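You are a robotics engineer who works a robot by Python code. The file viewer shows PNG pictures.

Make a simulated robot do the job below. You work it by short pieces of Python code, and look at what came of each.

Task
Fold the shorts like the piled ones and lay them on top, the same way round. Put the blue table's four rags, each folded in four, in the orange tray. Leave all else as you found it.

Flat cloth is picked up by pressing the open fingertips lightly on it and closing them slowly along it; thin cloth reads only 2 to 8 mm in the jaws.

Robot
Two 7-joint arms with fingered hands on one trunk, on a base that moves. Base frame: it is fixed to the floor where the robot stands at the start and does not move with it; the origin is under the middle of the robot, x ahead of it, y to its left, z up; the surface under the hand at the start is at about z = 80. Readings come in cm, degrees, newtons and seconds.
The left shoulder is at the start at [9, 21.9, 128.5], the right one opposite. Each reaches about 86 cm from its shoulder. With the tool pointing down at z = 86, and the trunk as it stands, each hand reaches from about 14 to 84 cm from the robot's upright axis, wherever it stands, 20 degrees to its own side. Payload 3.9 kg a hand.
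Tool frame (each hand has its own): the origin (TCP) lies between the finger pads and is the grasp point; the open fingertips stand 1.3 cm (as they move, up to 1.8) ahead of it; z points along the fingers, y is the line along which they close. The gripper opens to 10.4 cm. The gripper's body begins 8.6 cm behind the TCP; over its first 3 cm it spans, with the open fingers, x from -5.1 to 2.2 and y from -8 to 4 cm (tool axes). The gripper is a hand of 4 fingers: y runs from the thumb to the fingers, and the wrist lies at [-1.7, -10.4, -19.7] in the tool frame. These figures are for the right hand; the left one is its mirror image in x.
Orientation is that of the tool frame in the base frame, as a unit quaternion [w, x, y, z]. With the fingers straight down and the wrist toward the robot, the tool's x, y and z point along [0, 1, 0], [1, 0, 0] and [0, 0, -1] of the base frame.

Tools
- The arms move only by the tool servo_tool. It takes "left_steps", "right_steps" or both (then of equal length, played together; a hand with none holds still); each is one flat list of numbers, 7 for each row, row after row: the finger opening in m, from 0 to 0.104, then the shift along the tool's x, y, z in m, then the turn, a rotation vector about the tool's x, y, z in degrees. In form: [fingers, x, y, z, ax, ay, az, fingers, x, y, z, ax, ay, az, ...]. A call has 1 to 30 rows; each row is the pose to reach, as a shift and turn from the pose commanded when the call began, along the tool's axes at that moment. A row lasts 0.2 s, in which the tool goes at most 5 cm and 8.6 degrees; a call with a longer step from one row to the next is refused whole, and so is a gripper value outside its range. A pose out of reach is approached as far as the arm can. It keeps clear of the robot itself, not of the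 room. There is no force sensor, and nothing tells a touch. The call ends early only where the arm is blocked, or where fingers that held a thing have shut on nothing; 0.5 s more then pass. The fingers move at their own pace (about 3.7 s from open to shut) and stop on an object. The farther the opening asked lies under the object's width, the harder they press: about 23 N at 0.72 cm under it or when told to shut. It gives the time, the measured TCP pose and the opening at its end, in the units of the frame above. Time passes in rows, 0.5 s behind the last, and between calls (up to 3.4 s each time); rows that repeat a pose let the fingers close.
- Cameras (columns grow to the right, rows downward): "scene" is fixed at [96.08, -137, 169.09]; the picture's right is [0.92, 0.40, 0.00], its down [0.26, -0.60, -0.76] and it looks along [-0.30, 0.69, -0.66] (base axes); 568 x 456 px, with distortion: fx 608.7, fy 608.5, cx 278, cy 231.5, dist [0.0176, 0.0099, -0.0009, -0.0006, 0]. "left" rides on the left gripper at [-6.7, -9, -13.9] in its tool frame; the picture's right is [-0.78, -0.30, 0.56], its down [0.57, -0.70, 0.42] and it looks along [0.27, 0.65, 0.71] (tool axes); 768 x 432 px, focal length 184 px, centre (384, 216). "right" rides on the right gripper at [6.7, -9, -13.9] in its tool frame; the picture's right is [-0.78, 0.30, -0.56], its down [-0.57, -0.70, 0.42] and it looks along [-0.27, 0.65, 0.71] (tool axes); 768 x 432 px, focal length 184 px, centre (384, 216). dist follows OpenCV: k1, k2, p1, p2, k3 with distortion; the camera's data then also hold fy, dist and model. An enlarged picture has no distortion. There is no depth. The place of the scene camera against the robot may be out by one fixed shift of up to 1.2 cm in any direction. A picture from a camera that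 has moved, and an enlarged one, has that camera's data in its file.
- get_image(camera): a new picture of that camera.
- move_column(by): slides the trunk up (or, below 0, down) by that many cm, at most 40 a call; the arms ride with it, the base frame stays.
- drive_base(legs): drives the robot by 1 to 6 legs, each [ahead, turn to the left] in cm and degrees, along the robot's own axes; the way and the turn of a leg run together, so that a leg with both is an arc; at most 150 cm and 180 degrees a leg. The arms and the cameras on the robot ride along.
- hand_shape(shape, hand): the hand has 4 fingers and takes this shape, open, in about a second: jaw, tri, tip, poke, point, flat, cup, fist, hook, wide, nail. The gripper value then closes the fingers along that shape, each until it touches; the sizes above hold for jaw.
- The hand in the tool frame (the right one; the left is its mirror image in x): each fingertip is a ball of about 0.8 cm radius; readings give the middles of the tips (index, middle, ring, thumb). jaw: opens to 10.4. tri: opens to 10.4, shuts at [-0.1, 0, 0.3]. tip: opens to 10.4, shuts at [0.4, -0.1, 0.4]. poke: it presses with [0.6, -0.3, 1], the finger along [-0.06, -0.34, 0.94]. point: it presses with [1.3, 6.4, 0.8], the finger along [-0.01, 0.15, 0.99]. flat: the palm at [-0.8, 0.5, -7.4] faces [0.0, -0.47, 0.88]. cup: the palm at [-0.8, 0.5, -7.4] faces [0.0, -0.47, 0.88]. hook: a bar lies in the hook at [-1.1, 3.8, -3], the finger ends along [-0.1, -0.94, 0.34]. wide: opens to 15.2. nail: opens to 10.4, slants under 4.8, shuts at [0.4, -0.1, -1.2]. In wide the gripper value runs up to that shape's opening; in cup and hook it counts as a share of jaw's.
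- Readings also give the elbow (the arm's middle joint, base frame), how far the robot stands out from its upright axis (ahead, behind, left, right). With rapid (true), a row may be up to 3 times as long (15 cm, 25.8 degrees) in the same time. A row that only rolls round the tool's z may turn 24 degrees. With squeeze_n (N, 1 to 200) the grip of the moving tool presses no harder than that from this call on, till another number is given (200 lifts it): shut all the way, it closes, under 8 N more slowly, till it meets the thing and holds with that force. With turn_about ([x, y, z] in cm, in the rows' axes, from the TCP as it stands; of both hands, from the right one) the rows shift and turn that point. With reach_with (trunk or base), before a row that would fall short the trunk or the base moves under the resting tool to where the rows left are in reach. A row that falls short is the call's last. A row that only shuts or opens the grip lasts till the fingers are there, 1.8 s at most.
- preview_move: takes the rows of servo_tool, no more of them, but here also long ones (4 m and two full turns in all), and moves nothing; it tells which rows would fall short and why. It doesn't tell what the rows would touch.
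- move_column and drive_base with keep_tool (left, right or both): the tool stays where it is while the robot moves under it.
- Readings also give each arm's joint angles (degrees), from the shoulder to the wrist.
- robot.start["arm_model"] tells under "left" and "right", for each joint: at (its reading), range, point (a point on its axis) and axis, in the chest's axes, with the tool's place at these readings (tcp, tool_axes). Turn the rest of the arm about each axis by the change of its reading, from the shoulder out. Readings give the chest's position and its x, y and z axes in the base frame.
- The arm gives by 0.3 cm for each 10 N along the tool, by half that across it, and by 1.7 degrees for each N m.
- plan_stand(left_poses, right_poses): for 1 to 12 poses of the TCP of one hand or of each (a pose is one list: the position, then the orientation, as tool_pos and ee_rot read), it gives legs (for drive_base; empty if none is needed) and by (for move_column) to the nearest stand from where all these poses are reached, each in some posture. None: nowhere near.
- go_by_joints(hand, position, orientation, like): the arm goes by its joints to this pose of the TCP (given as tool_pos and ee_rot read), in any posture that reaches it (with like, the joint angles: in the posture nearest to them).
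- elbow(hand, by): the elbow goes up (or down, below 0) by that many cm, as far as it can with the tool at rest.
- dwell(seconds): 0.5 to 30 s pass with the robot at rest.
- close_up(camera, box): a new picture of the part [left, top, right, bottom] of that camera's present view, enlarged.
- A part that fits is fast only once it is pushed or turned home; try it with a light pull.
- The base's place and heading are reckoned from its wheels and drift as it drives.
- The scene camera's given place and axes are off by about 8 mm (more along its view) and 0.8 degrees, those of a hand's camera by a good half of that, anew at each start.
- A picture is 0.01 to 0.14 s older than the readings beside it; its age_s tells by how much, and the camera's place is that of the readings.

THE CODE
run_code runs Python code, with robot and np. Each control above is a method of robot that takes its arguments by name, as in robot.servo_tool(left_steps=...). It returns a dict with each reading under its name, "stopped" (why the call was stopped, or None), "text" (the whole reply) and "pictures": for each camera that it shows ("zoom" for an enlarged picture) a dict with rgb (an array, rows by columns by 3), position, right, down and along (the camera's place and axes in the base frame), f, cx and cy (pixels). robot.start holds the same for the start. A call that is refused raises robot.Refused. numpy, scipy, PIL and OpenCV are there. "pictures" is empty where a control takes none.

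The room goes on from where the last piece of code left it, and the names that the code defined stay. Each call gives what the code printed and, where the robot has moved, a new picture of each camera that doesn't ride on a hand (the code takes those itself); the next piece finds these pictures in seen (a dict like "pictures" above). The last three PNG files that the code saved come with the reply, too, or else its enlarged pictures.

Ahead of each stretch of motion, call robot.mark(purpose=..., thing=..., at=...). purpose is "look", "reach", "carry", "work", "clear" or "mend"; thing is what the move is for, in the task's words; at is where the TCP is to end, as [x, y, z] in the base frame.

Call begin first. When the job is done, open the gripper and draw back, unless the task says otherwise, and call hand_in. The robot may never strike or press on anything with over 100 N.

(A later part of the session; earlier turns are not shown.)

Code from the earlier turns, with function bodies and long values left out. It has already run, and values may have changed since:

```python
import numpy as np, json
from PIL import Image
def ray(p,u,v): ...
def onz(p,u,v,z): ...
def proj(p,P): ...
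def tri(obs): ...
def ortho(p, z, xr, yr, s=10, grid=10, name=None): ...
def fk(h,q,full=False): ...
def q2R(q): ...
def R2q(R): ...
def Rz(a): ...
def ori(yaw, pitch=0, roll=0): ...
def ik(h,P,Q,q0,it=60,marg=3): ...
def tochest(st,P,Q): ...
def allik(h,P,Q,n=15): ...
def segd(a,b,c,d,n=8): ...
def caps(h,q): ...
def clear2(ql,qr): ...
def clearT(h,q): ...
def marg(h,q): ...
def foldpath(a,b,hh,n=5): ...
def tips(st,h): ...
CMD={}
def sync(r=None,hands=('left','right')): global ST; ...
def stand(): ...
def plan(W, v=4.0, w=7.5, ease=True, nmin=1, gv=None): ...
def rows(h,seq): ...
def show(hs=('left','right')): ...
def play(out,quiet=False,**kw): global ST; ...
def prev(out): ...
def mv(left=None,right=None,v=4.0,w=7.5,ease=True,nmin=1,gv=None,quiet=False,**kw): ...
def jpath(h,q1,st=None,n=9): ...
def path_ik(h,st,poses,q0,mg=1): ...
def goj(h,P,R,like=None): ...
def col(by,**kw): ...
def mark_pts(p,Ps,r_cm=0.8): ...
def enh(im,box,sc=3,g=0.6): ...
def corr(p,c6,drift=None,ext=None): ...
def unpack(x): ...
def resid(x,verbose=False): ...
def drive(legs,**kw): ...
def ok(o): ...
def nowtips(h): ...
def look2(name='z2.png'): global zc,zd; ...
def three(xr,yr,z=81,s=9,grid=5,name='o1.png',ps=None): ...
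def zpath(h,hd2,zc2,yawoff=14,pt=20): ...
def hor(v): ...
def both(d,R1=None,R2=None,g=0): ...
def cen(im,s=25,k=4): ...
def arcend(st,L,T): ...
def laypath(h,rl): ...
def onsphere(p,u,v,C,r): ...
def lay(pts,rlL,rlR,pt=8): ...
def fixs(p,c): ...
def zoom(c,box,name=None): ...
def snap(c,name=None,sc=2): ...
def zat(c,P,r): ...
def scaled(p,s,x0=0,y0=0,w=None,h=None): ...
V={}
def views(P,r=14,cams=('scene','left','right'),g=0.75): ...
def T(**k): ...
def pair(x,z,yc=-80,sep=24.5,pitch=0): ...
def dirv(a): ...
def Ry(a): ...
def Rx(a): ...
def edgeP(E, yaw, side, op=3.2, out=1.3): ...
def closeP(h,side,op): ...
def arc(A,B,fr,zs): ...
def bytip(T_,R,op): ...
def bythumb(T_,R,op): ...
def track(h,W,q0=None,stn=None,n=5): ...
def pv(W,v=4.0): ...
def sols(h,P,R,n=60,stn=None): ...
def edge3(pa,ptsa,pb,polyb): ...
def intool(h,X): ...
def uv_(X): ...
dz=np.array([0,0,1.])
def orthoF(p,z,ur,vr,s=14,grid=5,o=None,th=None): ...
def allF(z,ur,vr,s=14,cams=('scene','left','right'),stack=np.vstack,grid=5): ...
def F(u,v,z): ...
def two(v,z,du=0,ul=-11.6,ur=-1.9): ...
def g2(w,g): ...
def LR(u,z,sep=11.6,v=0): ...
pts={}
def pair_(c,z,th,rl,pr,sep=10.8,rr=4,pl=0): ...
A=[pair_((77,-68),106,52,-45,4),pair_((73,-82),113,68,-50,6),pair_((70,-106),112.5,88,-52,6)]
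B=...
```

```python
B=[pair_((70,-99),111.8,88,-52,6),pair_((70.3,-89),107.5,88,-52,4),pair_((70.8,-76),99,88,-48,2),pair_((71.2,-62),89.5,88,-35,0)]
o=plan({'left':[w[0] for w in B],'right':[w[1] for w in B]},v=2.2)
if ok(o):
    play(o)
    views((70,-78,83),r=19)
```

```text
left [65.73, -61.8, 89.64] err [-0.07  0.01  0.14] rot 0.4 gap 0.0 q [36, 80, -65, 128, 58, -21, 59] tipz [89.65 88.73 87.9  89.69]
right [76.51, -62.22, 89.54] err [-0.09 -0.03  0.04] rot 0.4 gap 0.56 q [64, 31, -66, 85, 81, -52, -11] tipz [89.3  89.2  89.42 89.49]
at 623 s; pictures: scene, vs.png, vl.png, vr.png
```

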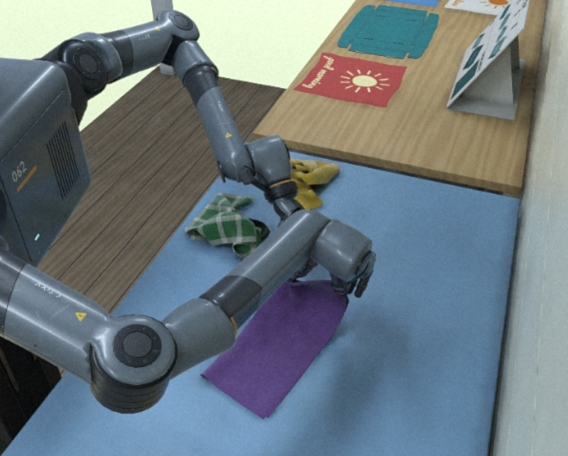

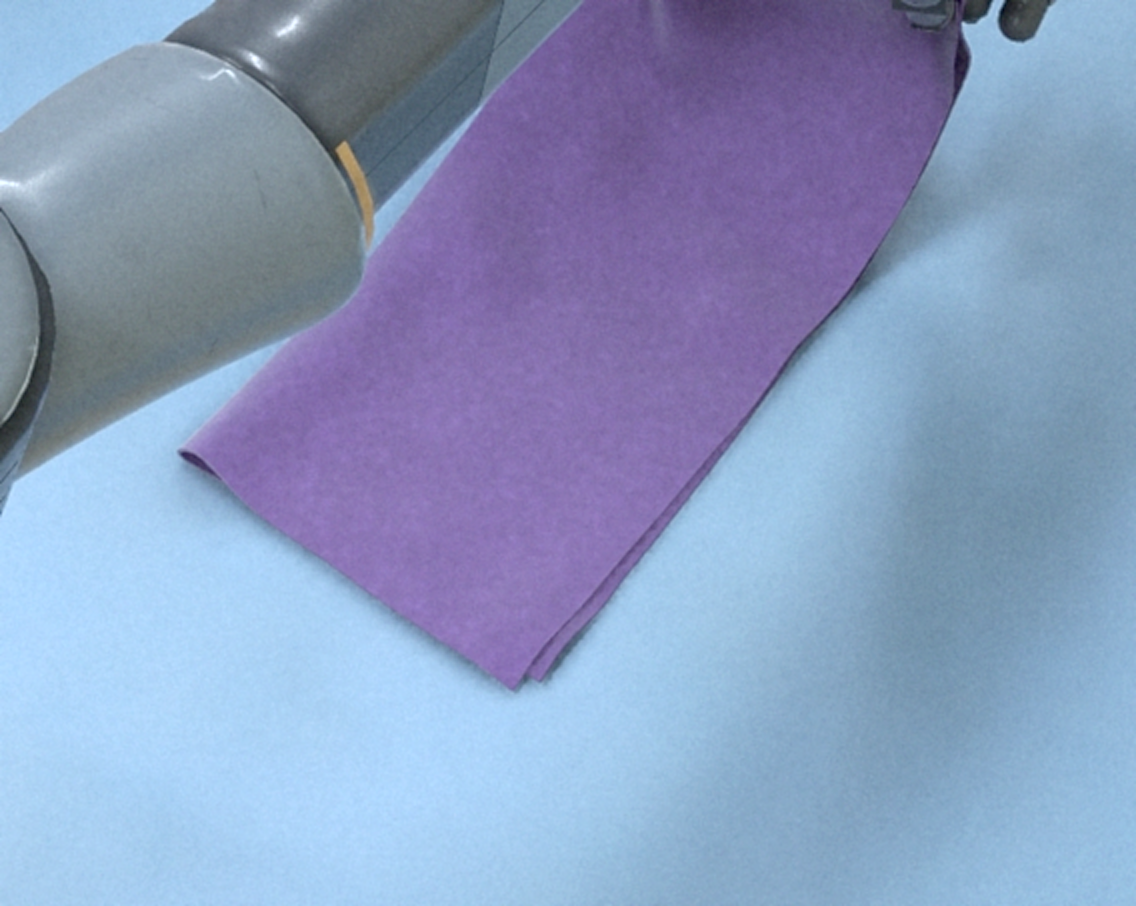

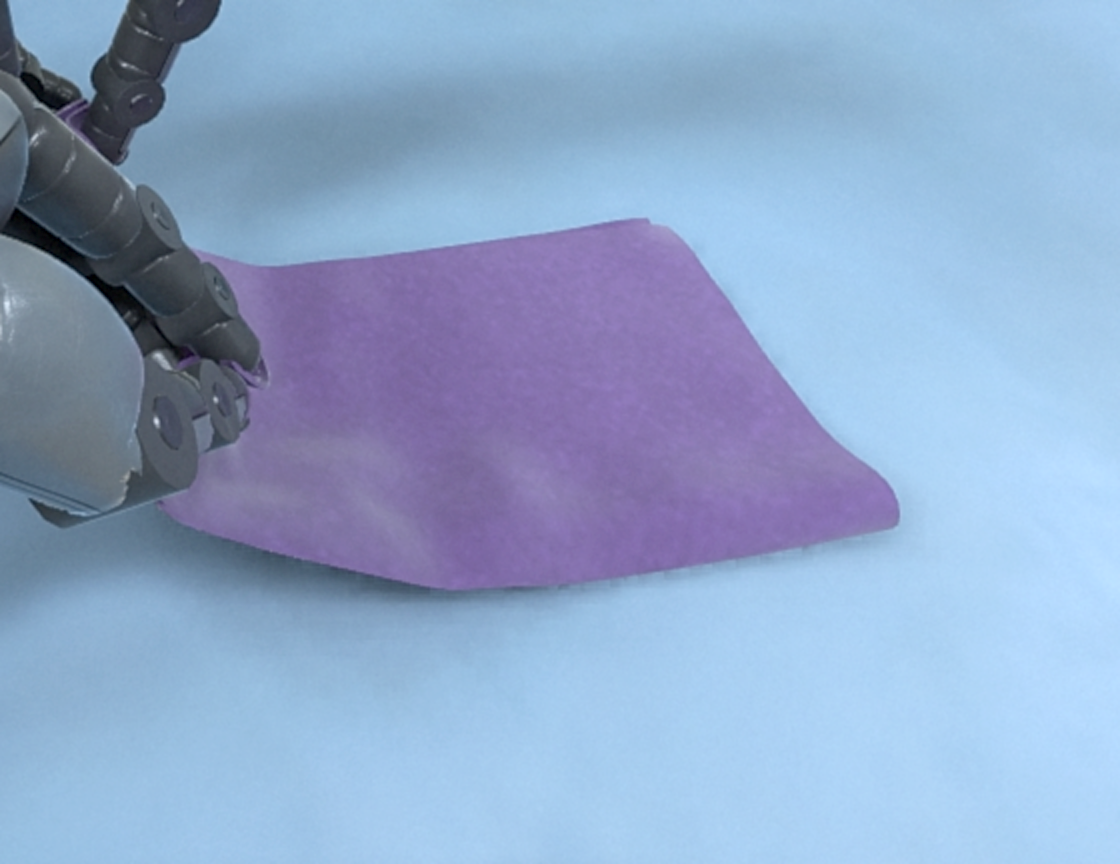

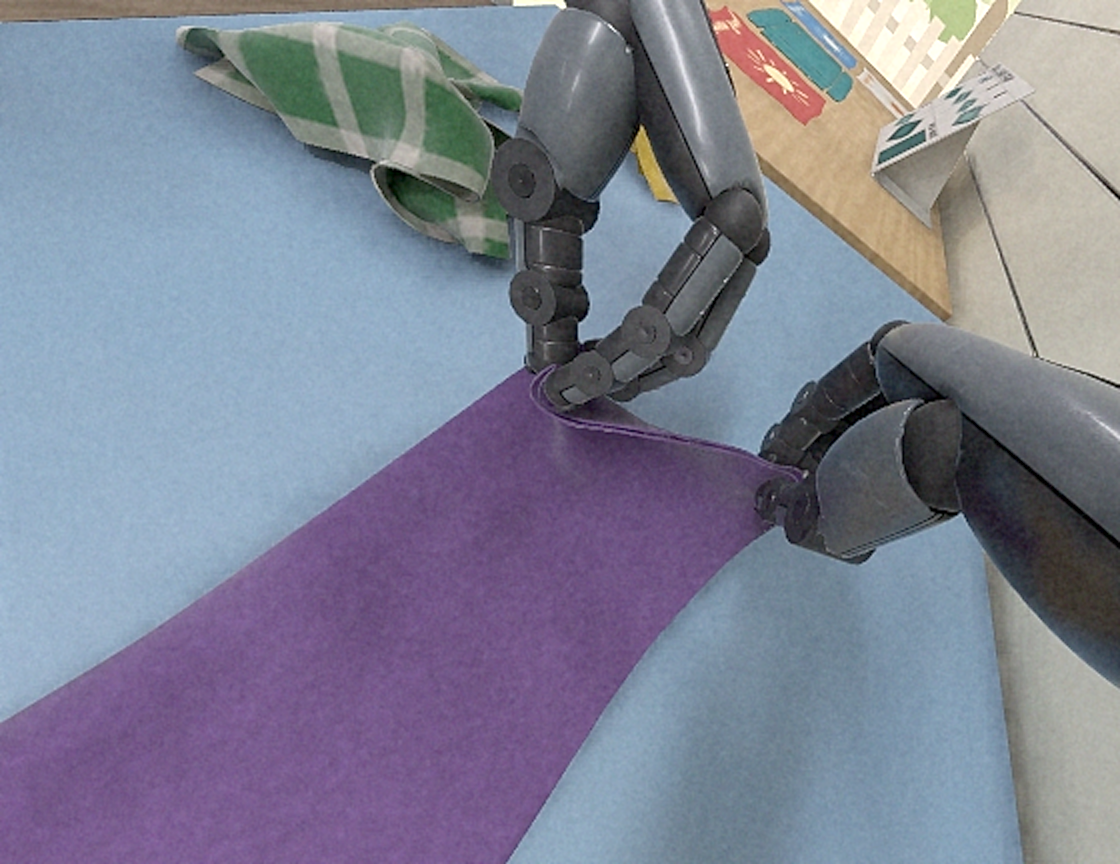

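```python
EB=T(s=(180,453),l=(897,520)); EO=onz(V['s'],514,689,80.5); EO2=onz(V['s'],542,681,80.3); print(EO,EO2)
print(onz(V['s'],790,360,80.5),onz(V['l'],450,589,80.8))
d=(EO+EO2)/2-EB; print(np.degrees(np.arctan2(d[1],d[0]))+90,np.linalg.norm(d[:2]))
Image.fromarray(np.hstack([ortho(V[c],80.6,(54,84),(-96,-58),s=13,grid=5) for c in 'srl'])).save('o1.png')
```

```text
[ 58.4 -83.1  81. ] [0.16 0.16]
[ 71.80550399 -86.51416766  80.5       ] [ 72.43066882 -85.79583184  80.3       ]
[ 75.12550149 -71.2708182   80.5       ] [ 61.62099353 -68.33422099  80.8       ]
77.66240918952445 14.066460890646617
at 623 s; pictures: o1.png
```

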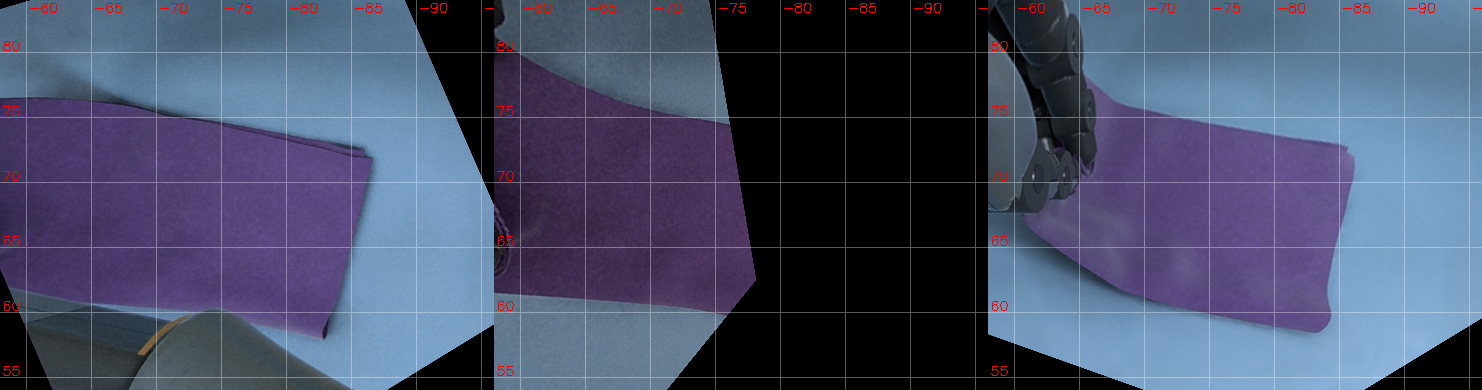

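```python
TH=78; U=dirv(TH); Vv=dirv(TH+90); M0=np.array([65.3,-84.6,0])
C=[pair_(F(17,0.1,0),92.5,80,-38,5,pl=2),pair_(F(10,0.1,0),91,78,-28,10,pl=5),pair_(F(5,0.1,0),87,78,-14,16,pl=10,rr=2),pair_(F(1.8,0.1,0),83.6,78,0,20,pl=14,rr=0,sep=10.9)]
o=plan({'left':[w[0] for w in C],'right':[w[1] for w in C]},v=[1.8,1.8,1.6,1.2],w=5)
if ok(o):
    robot.mark(purpose='work',thing='purple rag',at=[float(x) for x in C[-1][1][0]])
    play(o)
    views(F(7,0,82),r=12)
```

```text
left [60.12, -81.73, 83.69] err [-0.13 -0.04  0.09] rot 0.3 gap 0.0 q [25, 36, -82, 125, -20, -69, 73] tipz [83.43 83.58 83.73 83.71]
right [70.83, -83.98, 83.55] err [-0.08 -0.03 -0.05] rot 0.4 gap 0.52 q [29, 75, -63, 124, 74, -13, -16] tipz [83.68 83.65 83.86 83.48]
at 627 s; pictures: scene, vs.png, vl.png, vr.png
```

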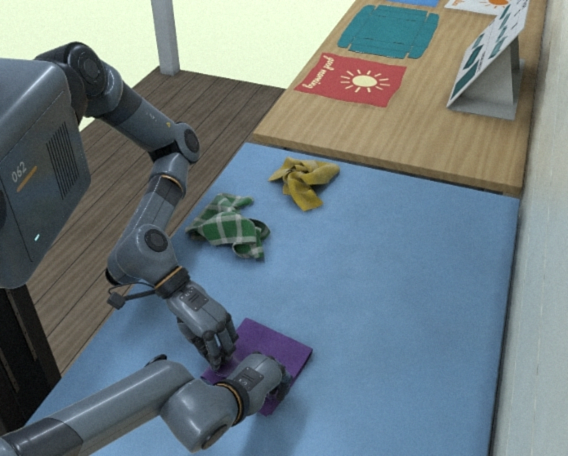

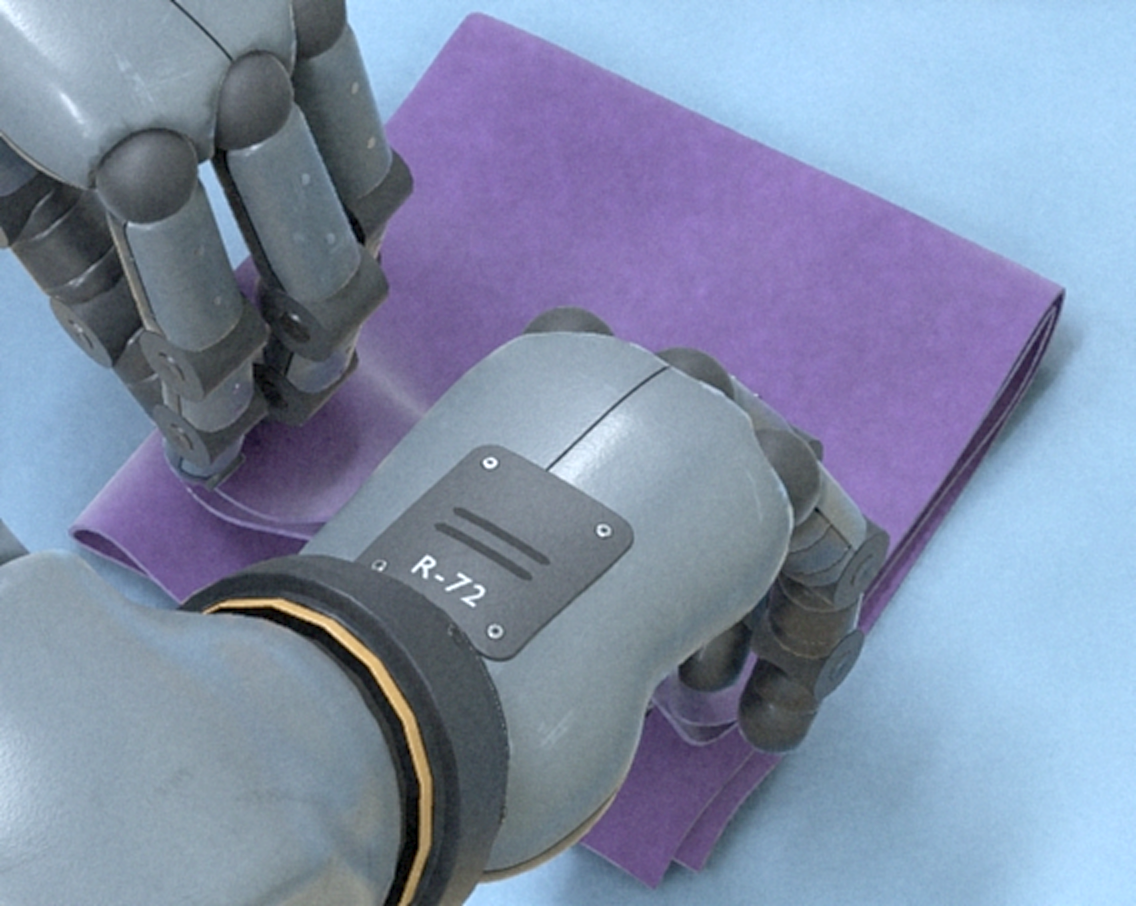

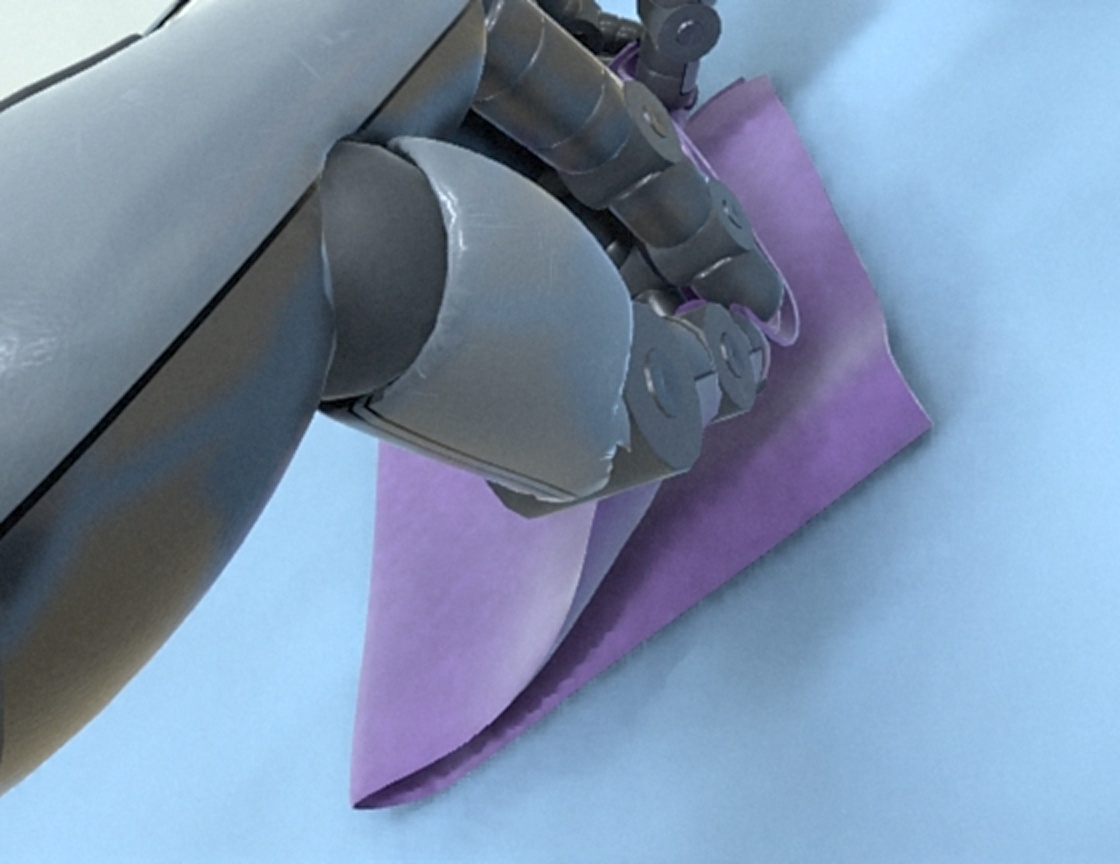

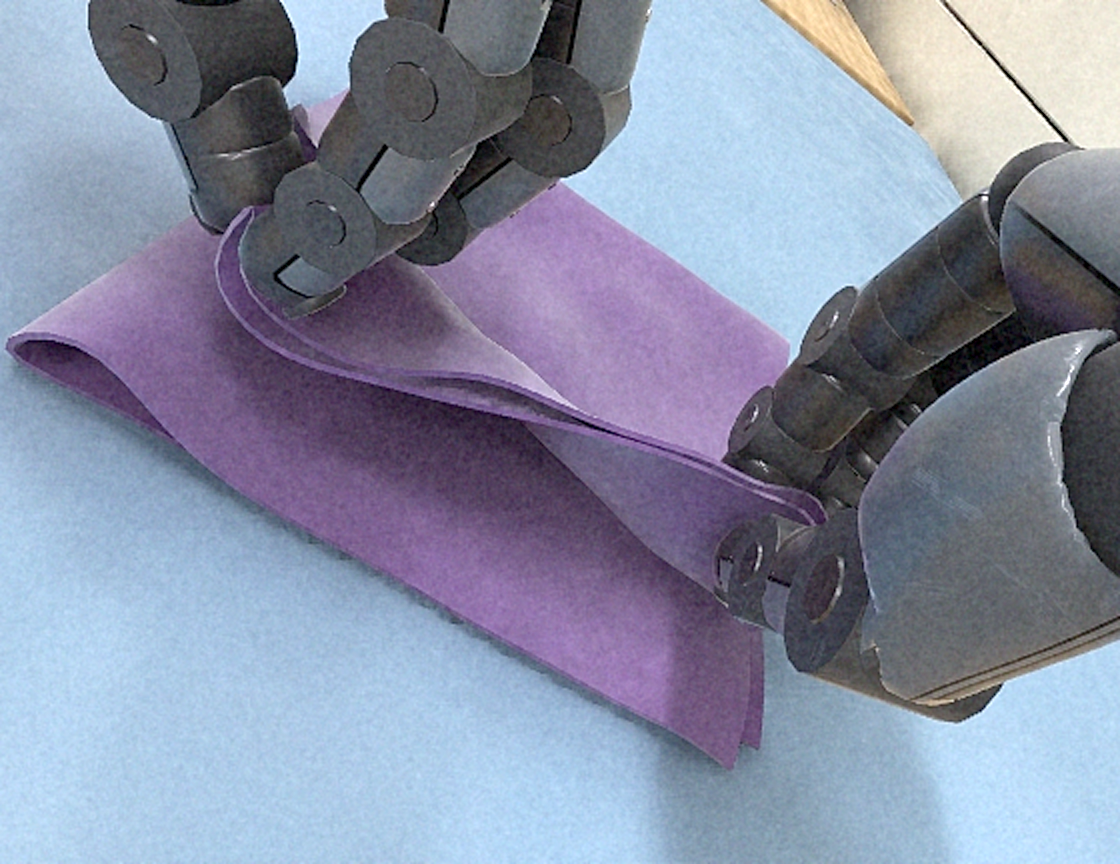

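```python
print(uv_(T(s=(475,15),l=(353,806))),uv_(onz(V['s'],1062,292,81.6)),uv_(T(s=(655,888),r=(730,768))),uv_(T(s=(72,533),r=(8,347))))
PL,RL,_=CMD['left']; PR,RR,_=CMD['right']
robot.mark(purpose='clear',thing='purple rag',at=[float(x) for x in PR-5*U+np.array([0,0,5])])
mv(left=[(PL-0.7*dz+0.2*Vv,None,1.8),(PL+3.4*Vv-0.2*dz,None,2.4),(PL+5*Vv+5*dz,None,3)],right=[(PR-0.8*dz-0.2*U,None,1.8),(PR-4*U-0.4*dz,None,2.4),(PR-5*U+5*dz,None,3)],v=[0.3,1.0,2.0],gv=0.45,ease=False)
views(F(7,0,82),r=12)
```

```text
[ 60.  -68.7  81.3] [0.29 0.29]
[ 72.2 -86.2  80.9] [0.05 0.05]
[ 58.6 -83.7  81.1] [0.21 0.21]
[14.5  8.5 81.3] [15.6 -5.9 81.6] [-0.1 -7.1 80.9] [-0.6  6.8 81.1]
left [55.2, -80.75, 88.66] err [-0.15 -0.1   0.06] rot 0.2 gap 3.04 q [23, 41, -84, 138, -22, -78, 70] tipz [88.85 88.78 89.25 87.79]
right [69.8, -88.86, 88.63] err [-0.07 -0.02  0.03] rot 0.2 gap 2.76 q [31, 90, -58, 132, 107, -13, -39] tipz [89.03 89.04 89.35 87.45]
at 630 s; pictures: scene, vs.png, vl.png, vr.png
```

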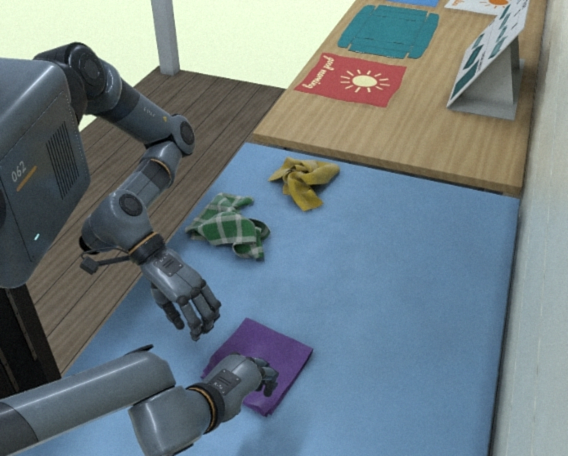

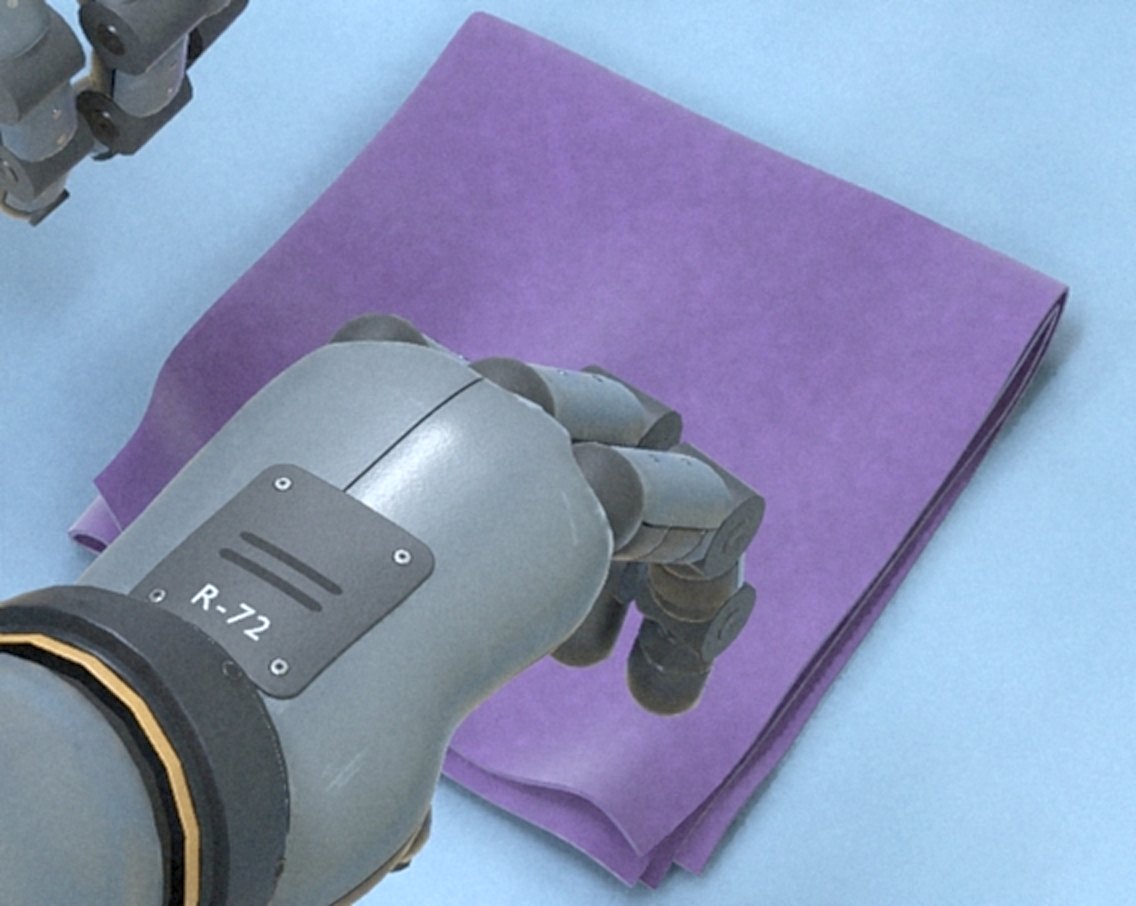

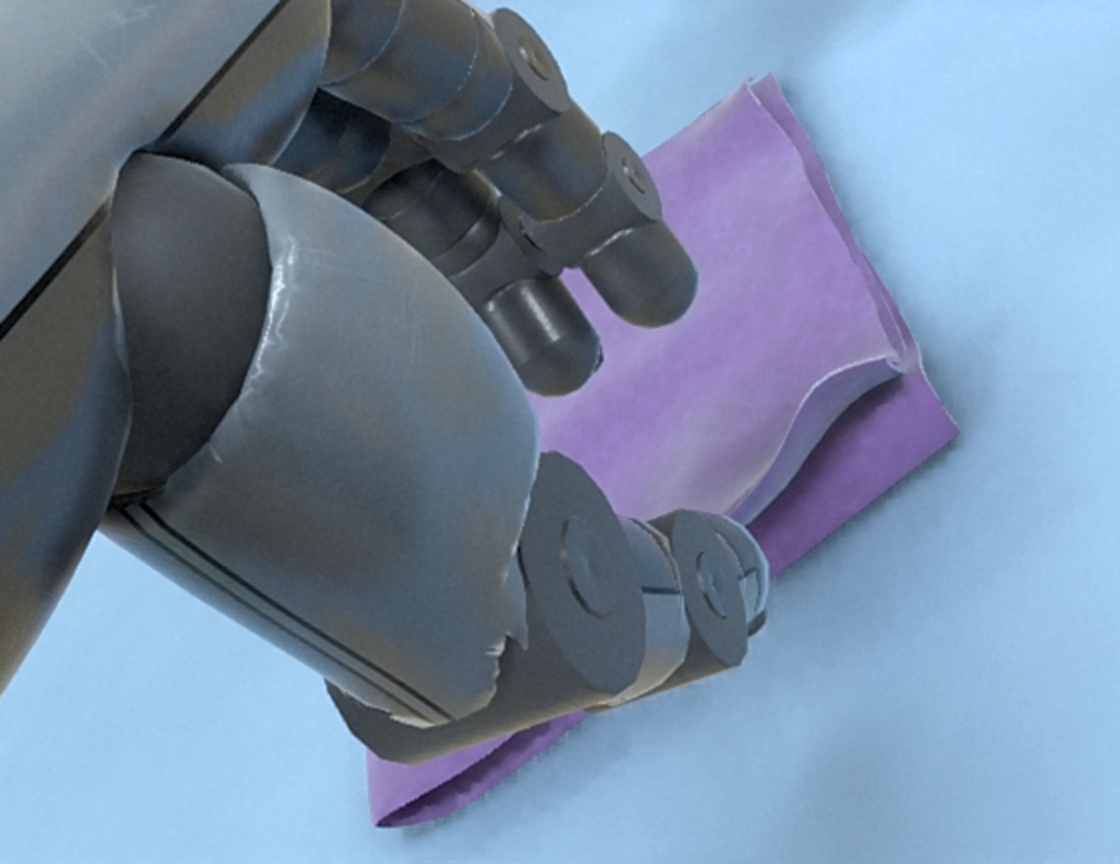

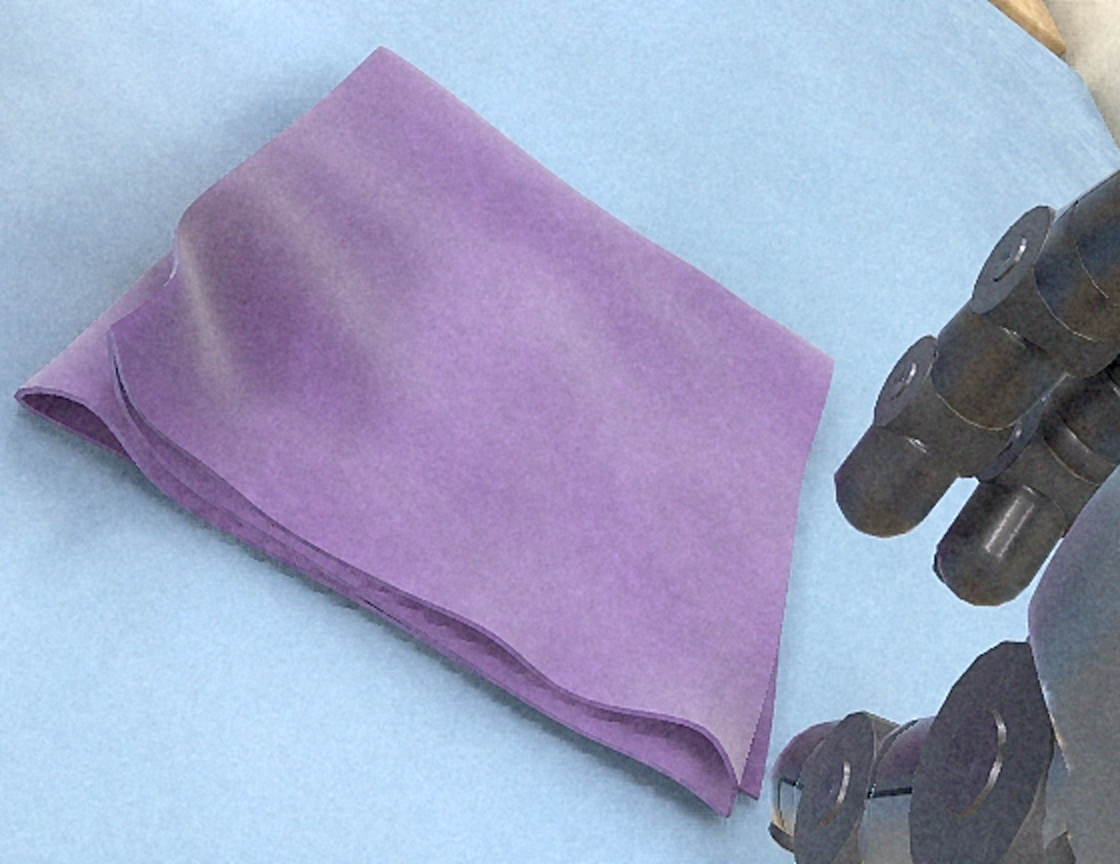

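```python
PURP=dict(TH=TH,M0=M0.copy())
allF(81.3,(-3,19),(-11,11),s=18,stack=np.hstack)
Rw=ori(-88,-8,8)
W=[((78,-104,94),ori(30,0,0),3.6),((84,-132,95),ori(-45,0,5),3.6),((86.5,-148.5,91),Rw,3.6),((86.8,-149,82.5),Rw,3.6)]
track('right',W,n=8); pv({'right':W});
for P in [(70,-100,105),(75,-95,105),(70,-90,105)]: print(P,proj(snap('scene'),np.array(P,float)))
```

```text
right [  78. -104.   94.] [ 15 108 -40 133  54 -29  50] 0.0
right [  84. -132.   95.] [ 18 116 -54 111  55 -41 104] 0.0
right [  86. -148.   91.] [ 25  91 -50  67  70 -62 102] 0.0
right [  87. -149.   82.] [ 25  78 -49  53  64 -56 100] 0.0
every row is in reach
right fingertips at the last pose, as now bent (base frame): [[87.9, -151.1, 81.9], [85.9, -151.3, 81.6], [83.9, -151.3, 81.6], [86.8, -146.6, 82.5]]
(70, -100, 105) [201.54014017 391.01401568]
(75, -95, 105) [255.01084346 373.74920282]
(70, -90, 105) [237.42730635 333.83691158]
at 630 s; pictures: scene, o1.png
```

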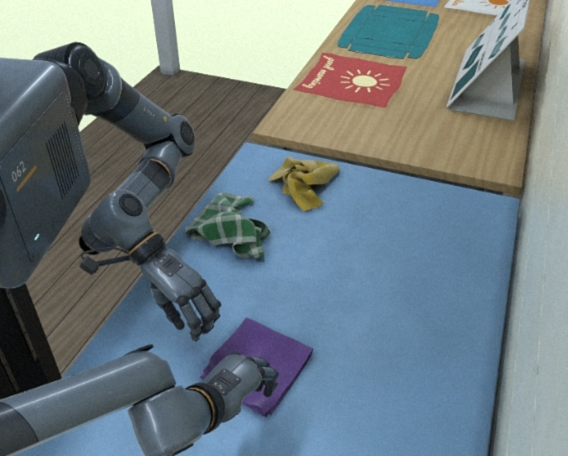

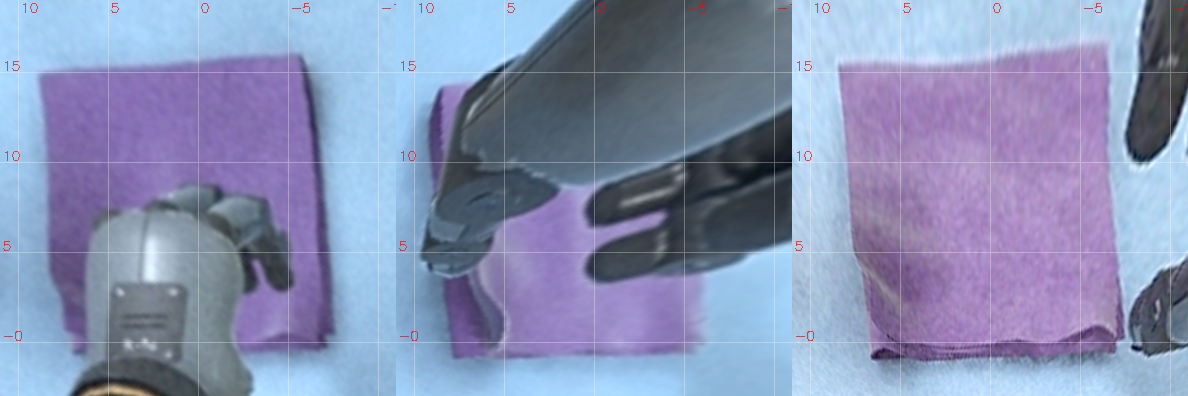

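```python
WR=W[:3]
WL=[((57,-82,93),ori(-30,8,0),3.4),((60,-85,99),ori(-55,2,0),3.6),((62,-86,102),ori(-70,0,0),3.8)]
o=plan({'left':WL,'right':WR},v=4)
if ok(o):
    robot.mark(purpose='mend',thing='white rag',at=[86.8,-149,82.5])
    play(o)
    views((88,-146,83),r=12,cams=('right',))
    Image.fromarray(ortho(V['r'],82.2,(78,100),(-158,-134),s=30,grid=2)).save('o1.png')
```

```text
left [61.9, -86.11, 102.04] err [-0.1  -0.11  0.04] rot 0.3 gap 3.76 q [58, 36, -55, 129, 69, -72, 11] tipz [101.68 101.64 102.19 101.72]
right [86.45, -148.52, 90.93] err [-0.05 -0.02 -0.07] rot 0.2 gap 3.36 q [28, 92, -55, 68, 72, -60, 103] tipz [90.36 90.   89.98 90.94]
at 636 s; pictures: scene, vr.png, o1.png
```

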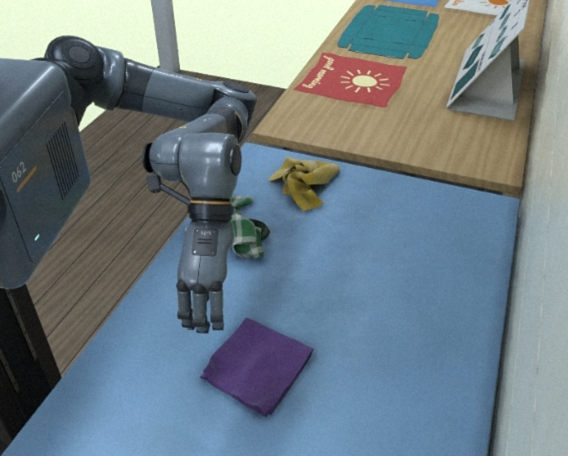

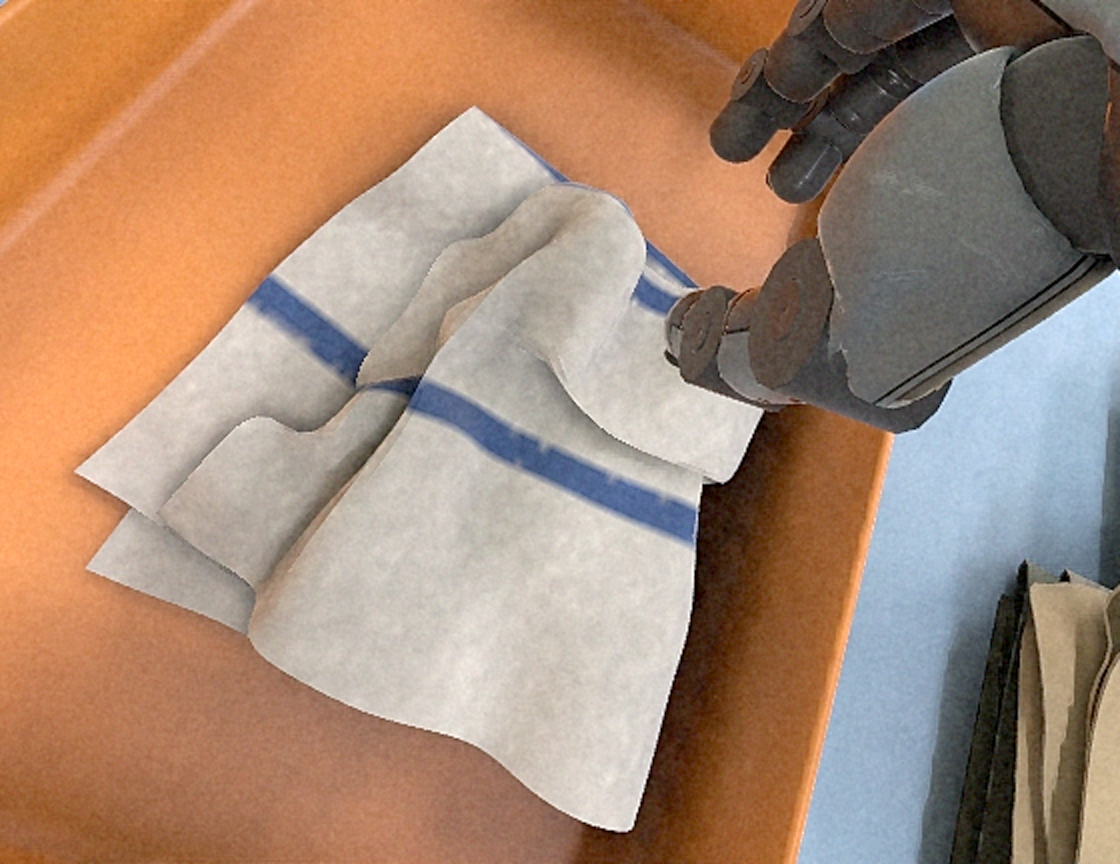

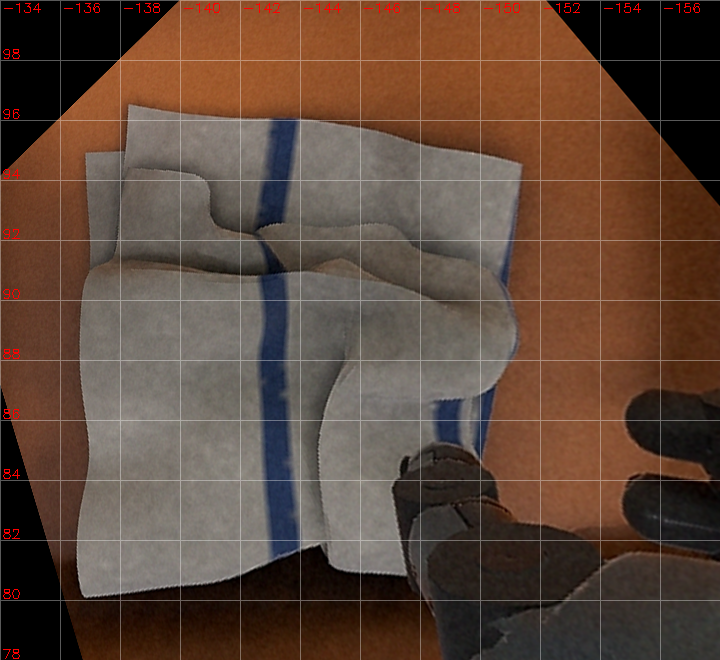

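```python
Rw=ori(-90,-8,3)
mv(right=[((86.6,-149.2,86),Rw,3.6),((86.6,-149.2,82.85),Rw,3.6)],v=[2,1.2])
mv(right=closeP('right',1,3.6),v=0.25,gv=0.4,ease=False)
P=CMD['right'][0]
mv(right=[(P+np.array([1.5,1.5,6]),None,0),(P+np.array([2.5,4,13]),ori(-85,0,3),0)],v=2)
views((88,-144,88),r=13,cams=('right','left'))
```

```text
right [86.66, -149.22, 82.82] err [ 0.06 -0.02 -0.03] rot 0.1 gap 3.36 q [33, 75, -58, 46, 68, -60, 95] tipz [82.16 81.99 82.15 82.85]
right [86.63, -147.61, 82.87] err [ 0.03 -0.01  0.02] rot 0.1 gap 0.56 q [32, 78, -57, 52, 67, -62, 100] tipz [82.33 82.54 82.62 83.03]
right [89.12, -143.63, 95.81] err [ 0.02 -0.03 -0.04] rot 0.2 gap 0.0 q [37, 91, -56, 74, 61, -74, 105] tipz [95.33 95.53 95.6  95.8 ]
at 643 s; pictures: scene, vr.png, vl.png
```

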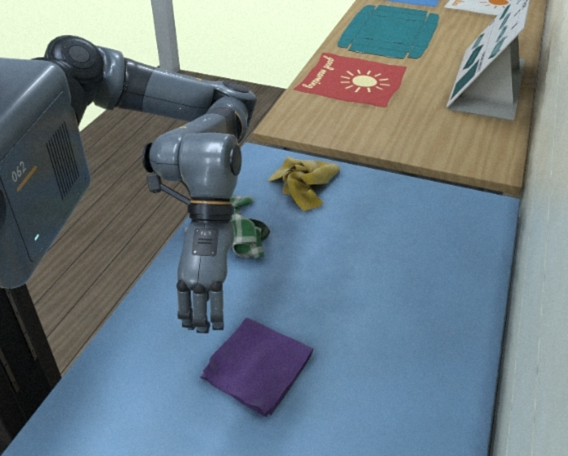

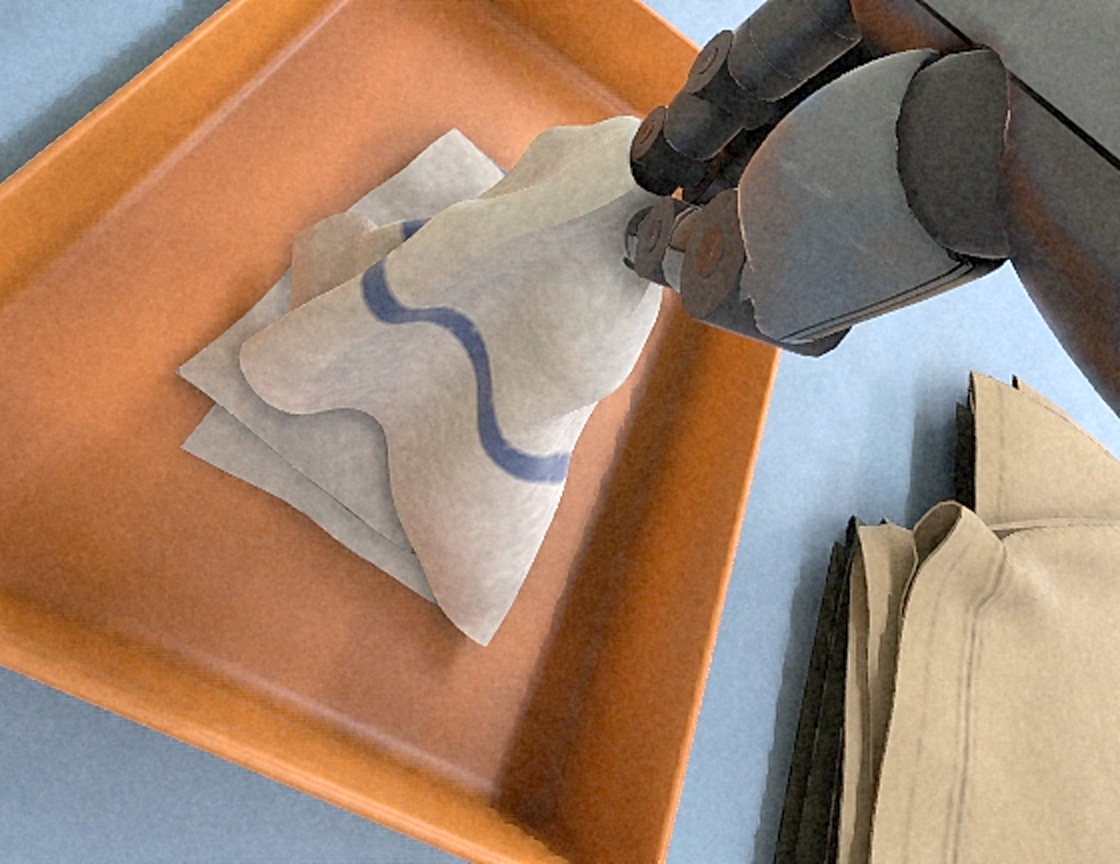

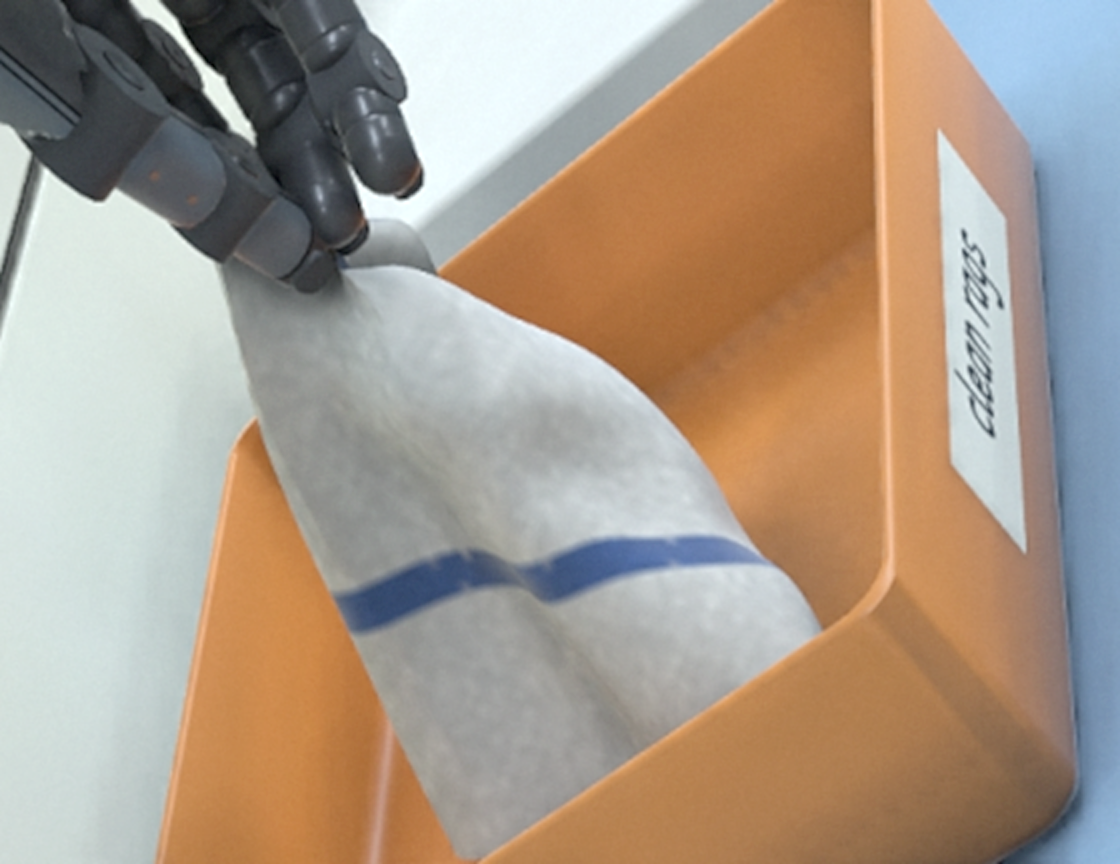

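```python
WR=[((89,-143,106),ori(-70,4,3),0),((87,-136,117),ori(-40,10,3),0),((82,-118,117),ori(15,10,3),0),((78,-100,113),ori(65,4,3),0)]
track('right',WR)
o=plan({'right':WR},v=2.6,w=6)
if ok(o):
    robot.mark(purpose='mend',thing='white rag',at=[78,-100,113])
    play(o); robot.dwell(seconds=1.0)
    views((76,-99,102),r=17)
```

```text
right [  89. -143.  106.] [ 38 104 -53  85  64 -70  93] 0.0
right [  87. -136.  117.] [ 44 126 -54 106  74 -53  73] 0.0
right [  82. -118.  117.] [ 76 132 -71 124 106 -42  16] 0.0
right [  78. -100.  113.] [ 87 110 -75 121 129 -54 -24] 0.0
right [78.0, -100.03, 113.04] err [ 0.   -0.03  0.04] rot 0.2 gap 0.0 q [70, 110, -57, 121, 131, -54, -24] tipz [112.76 112.85 112.85 113.08]
at 652 s; pictures: scene, vs.png, vl.png, vr.png
```

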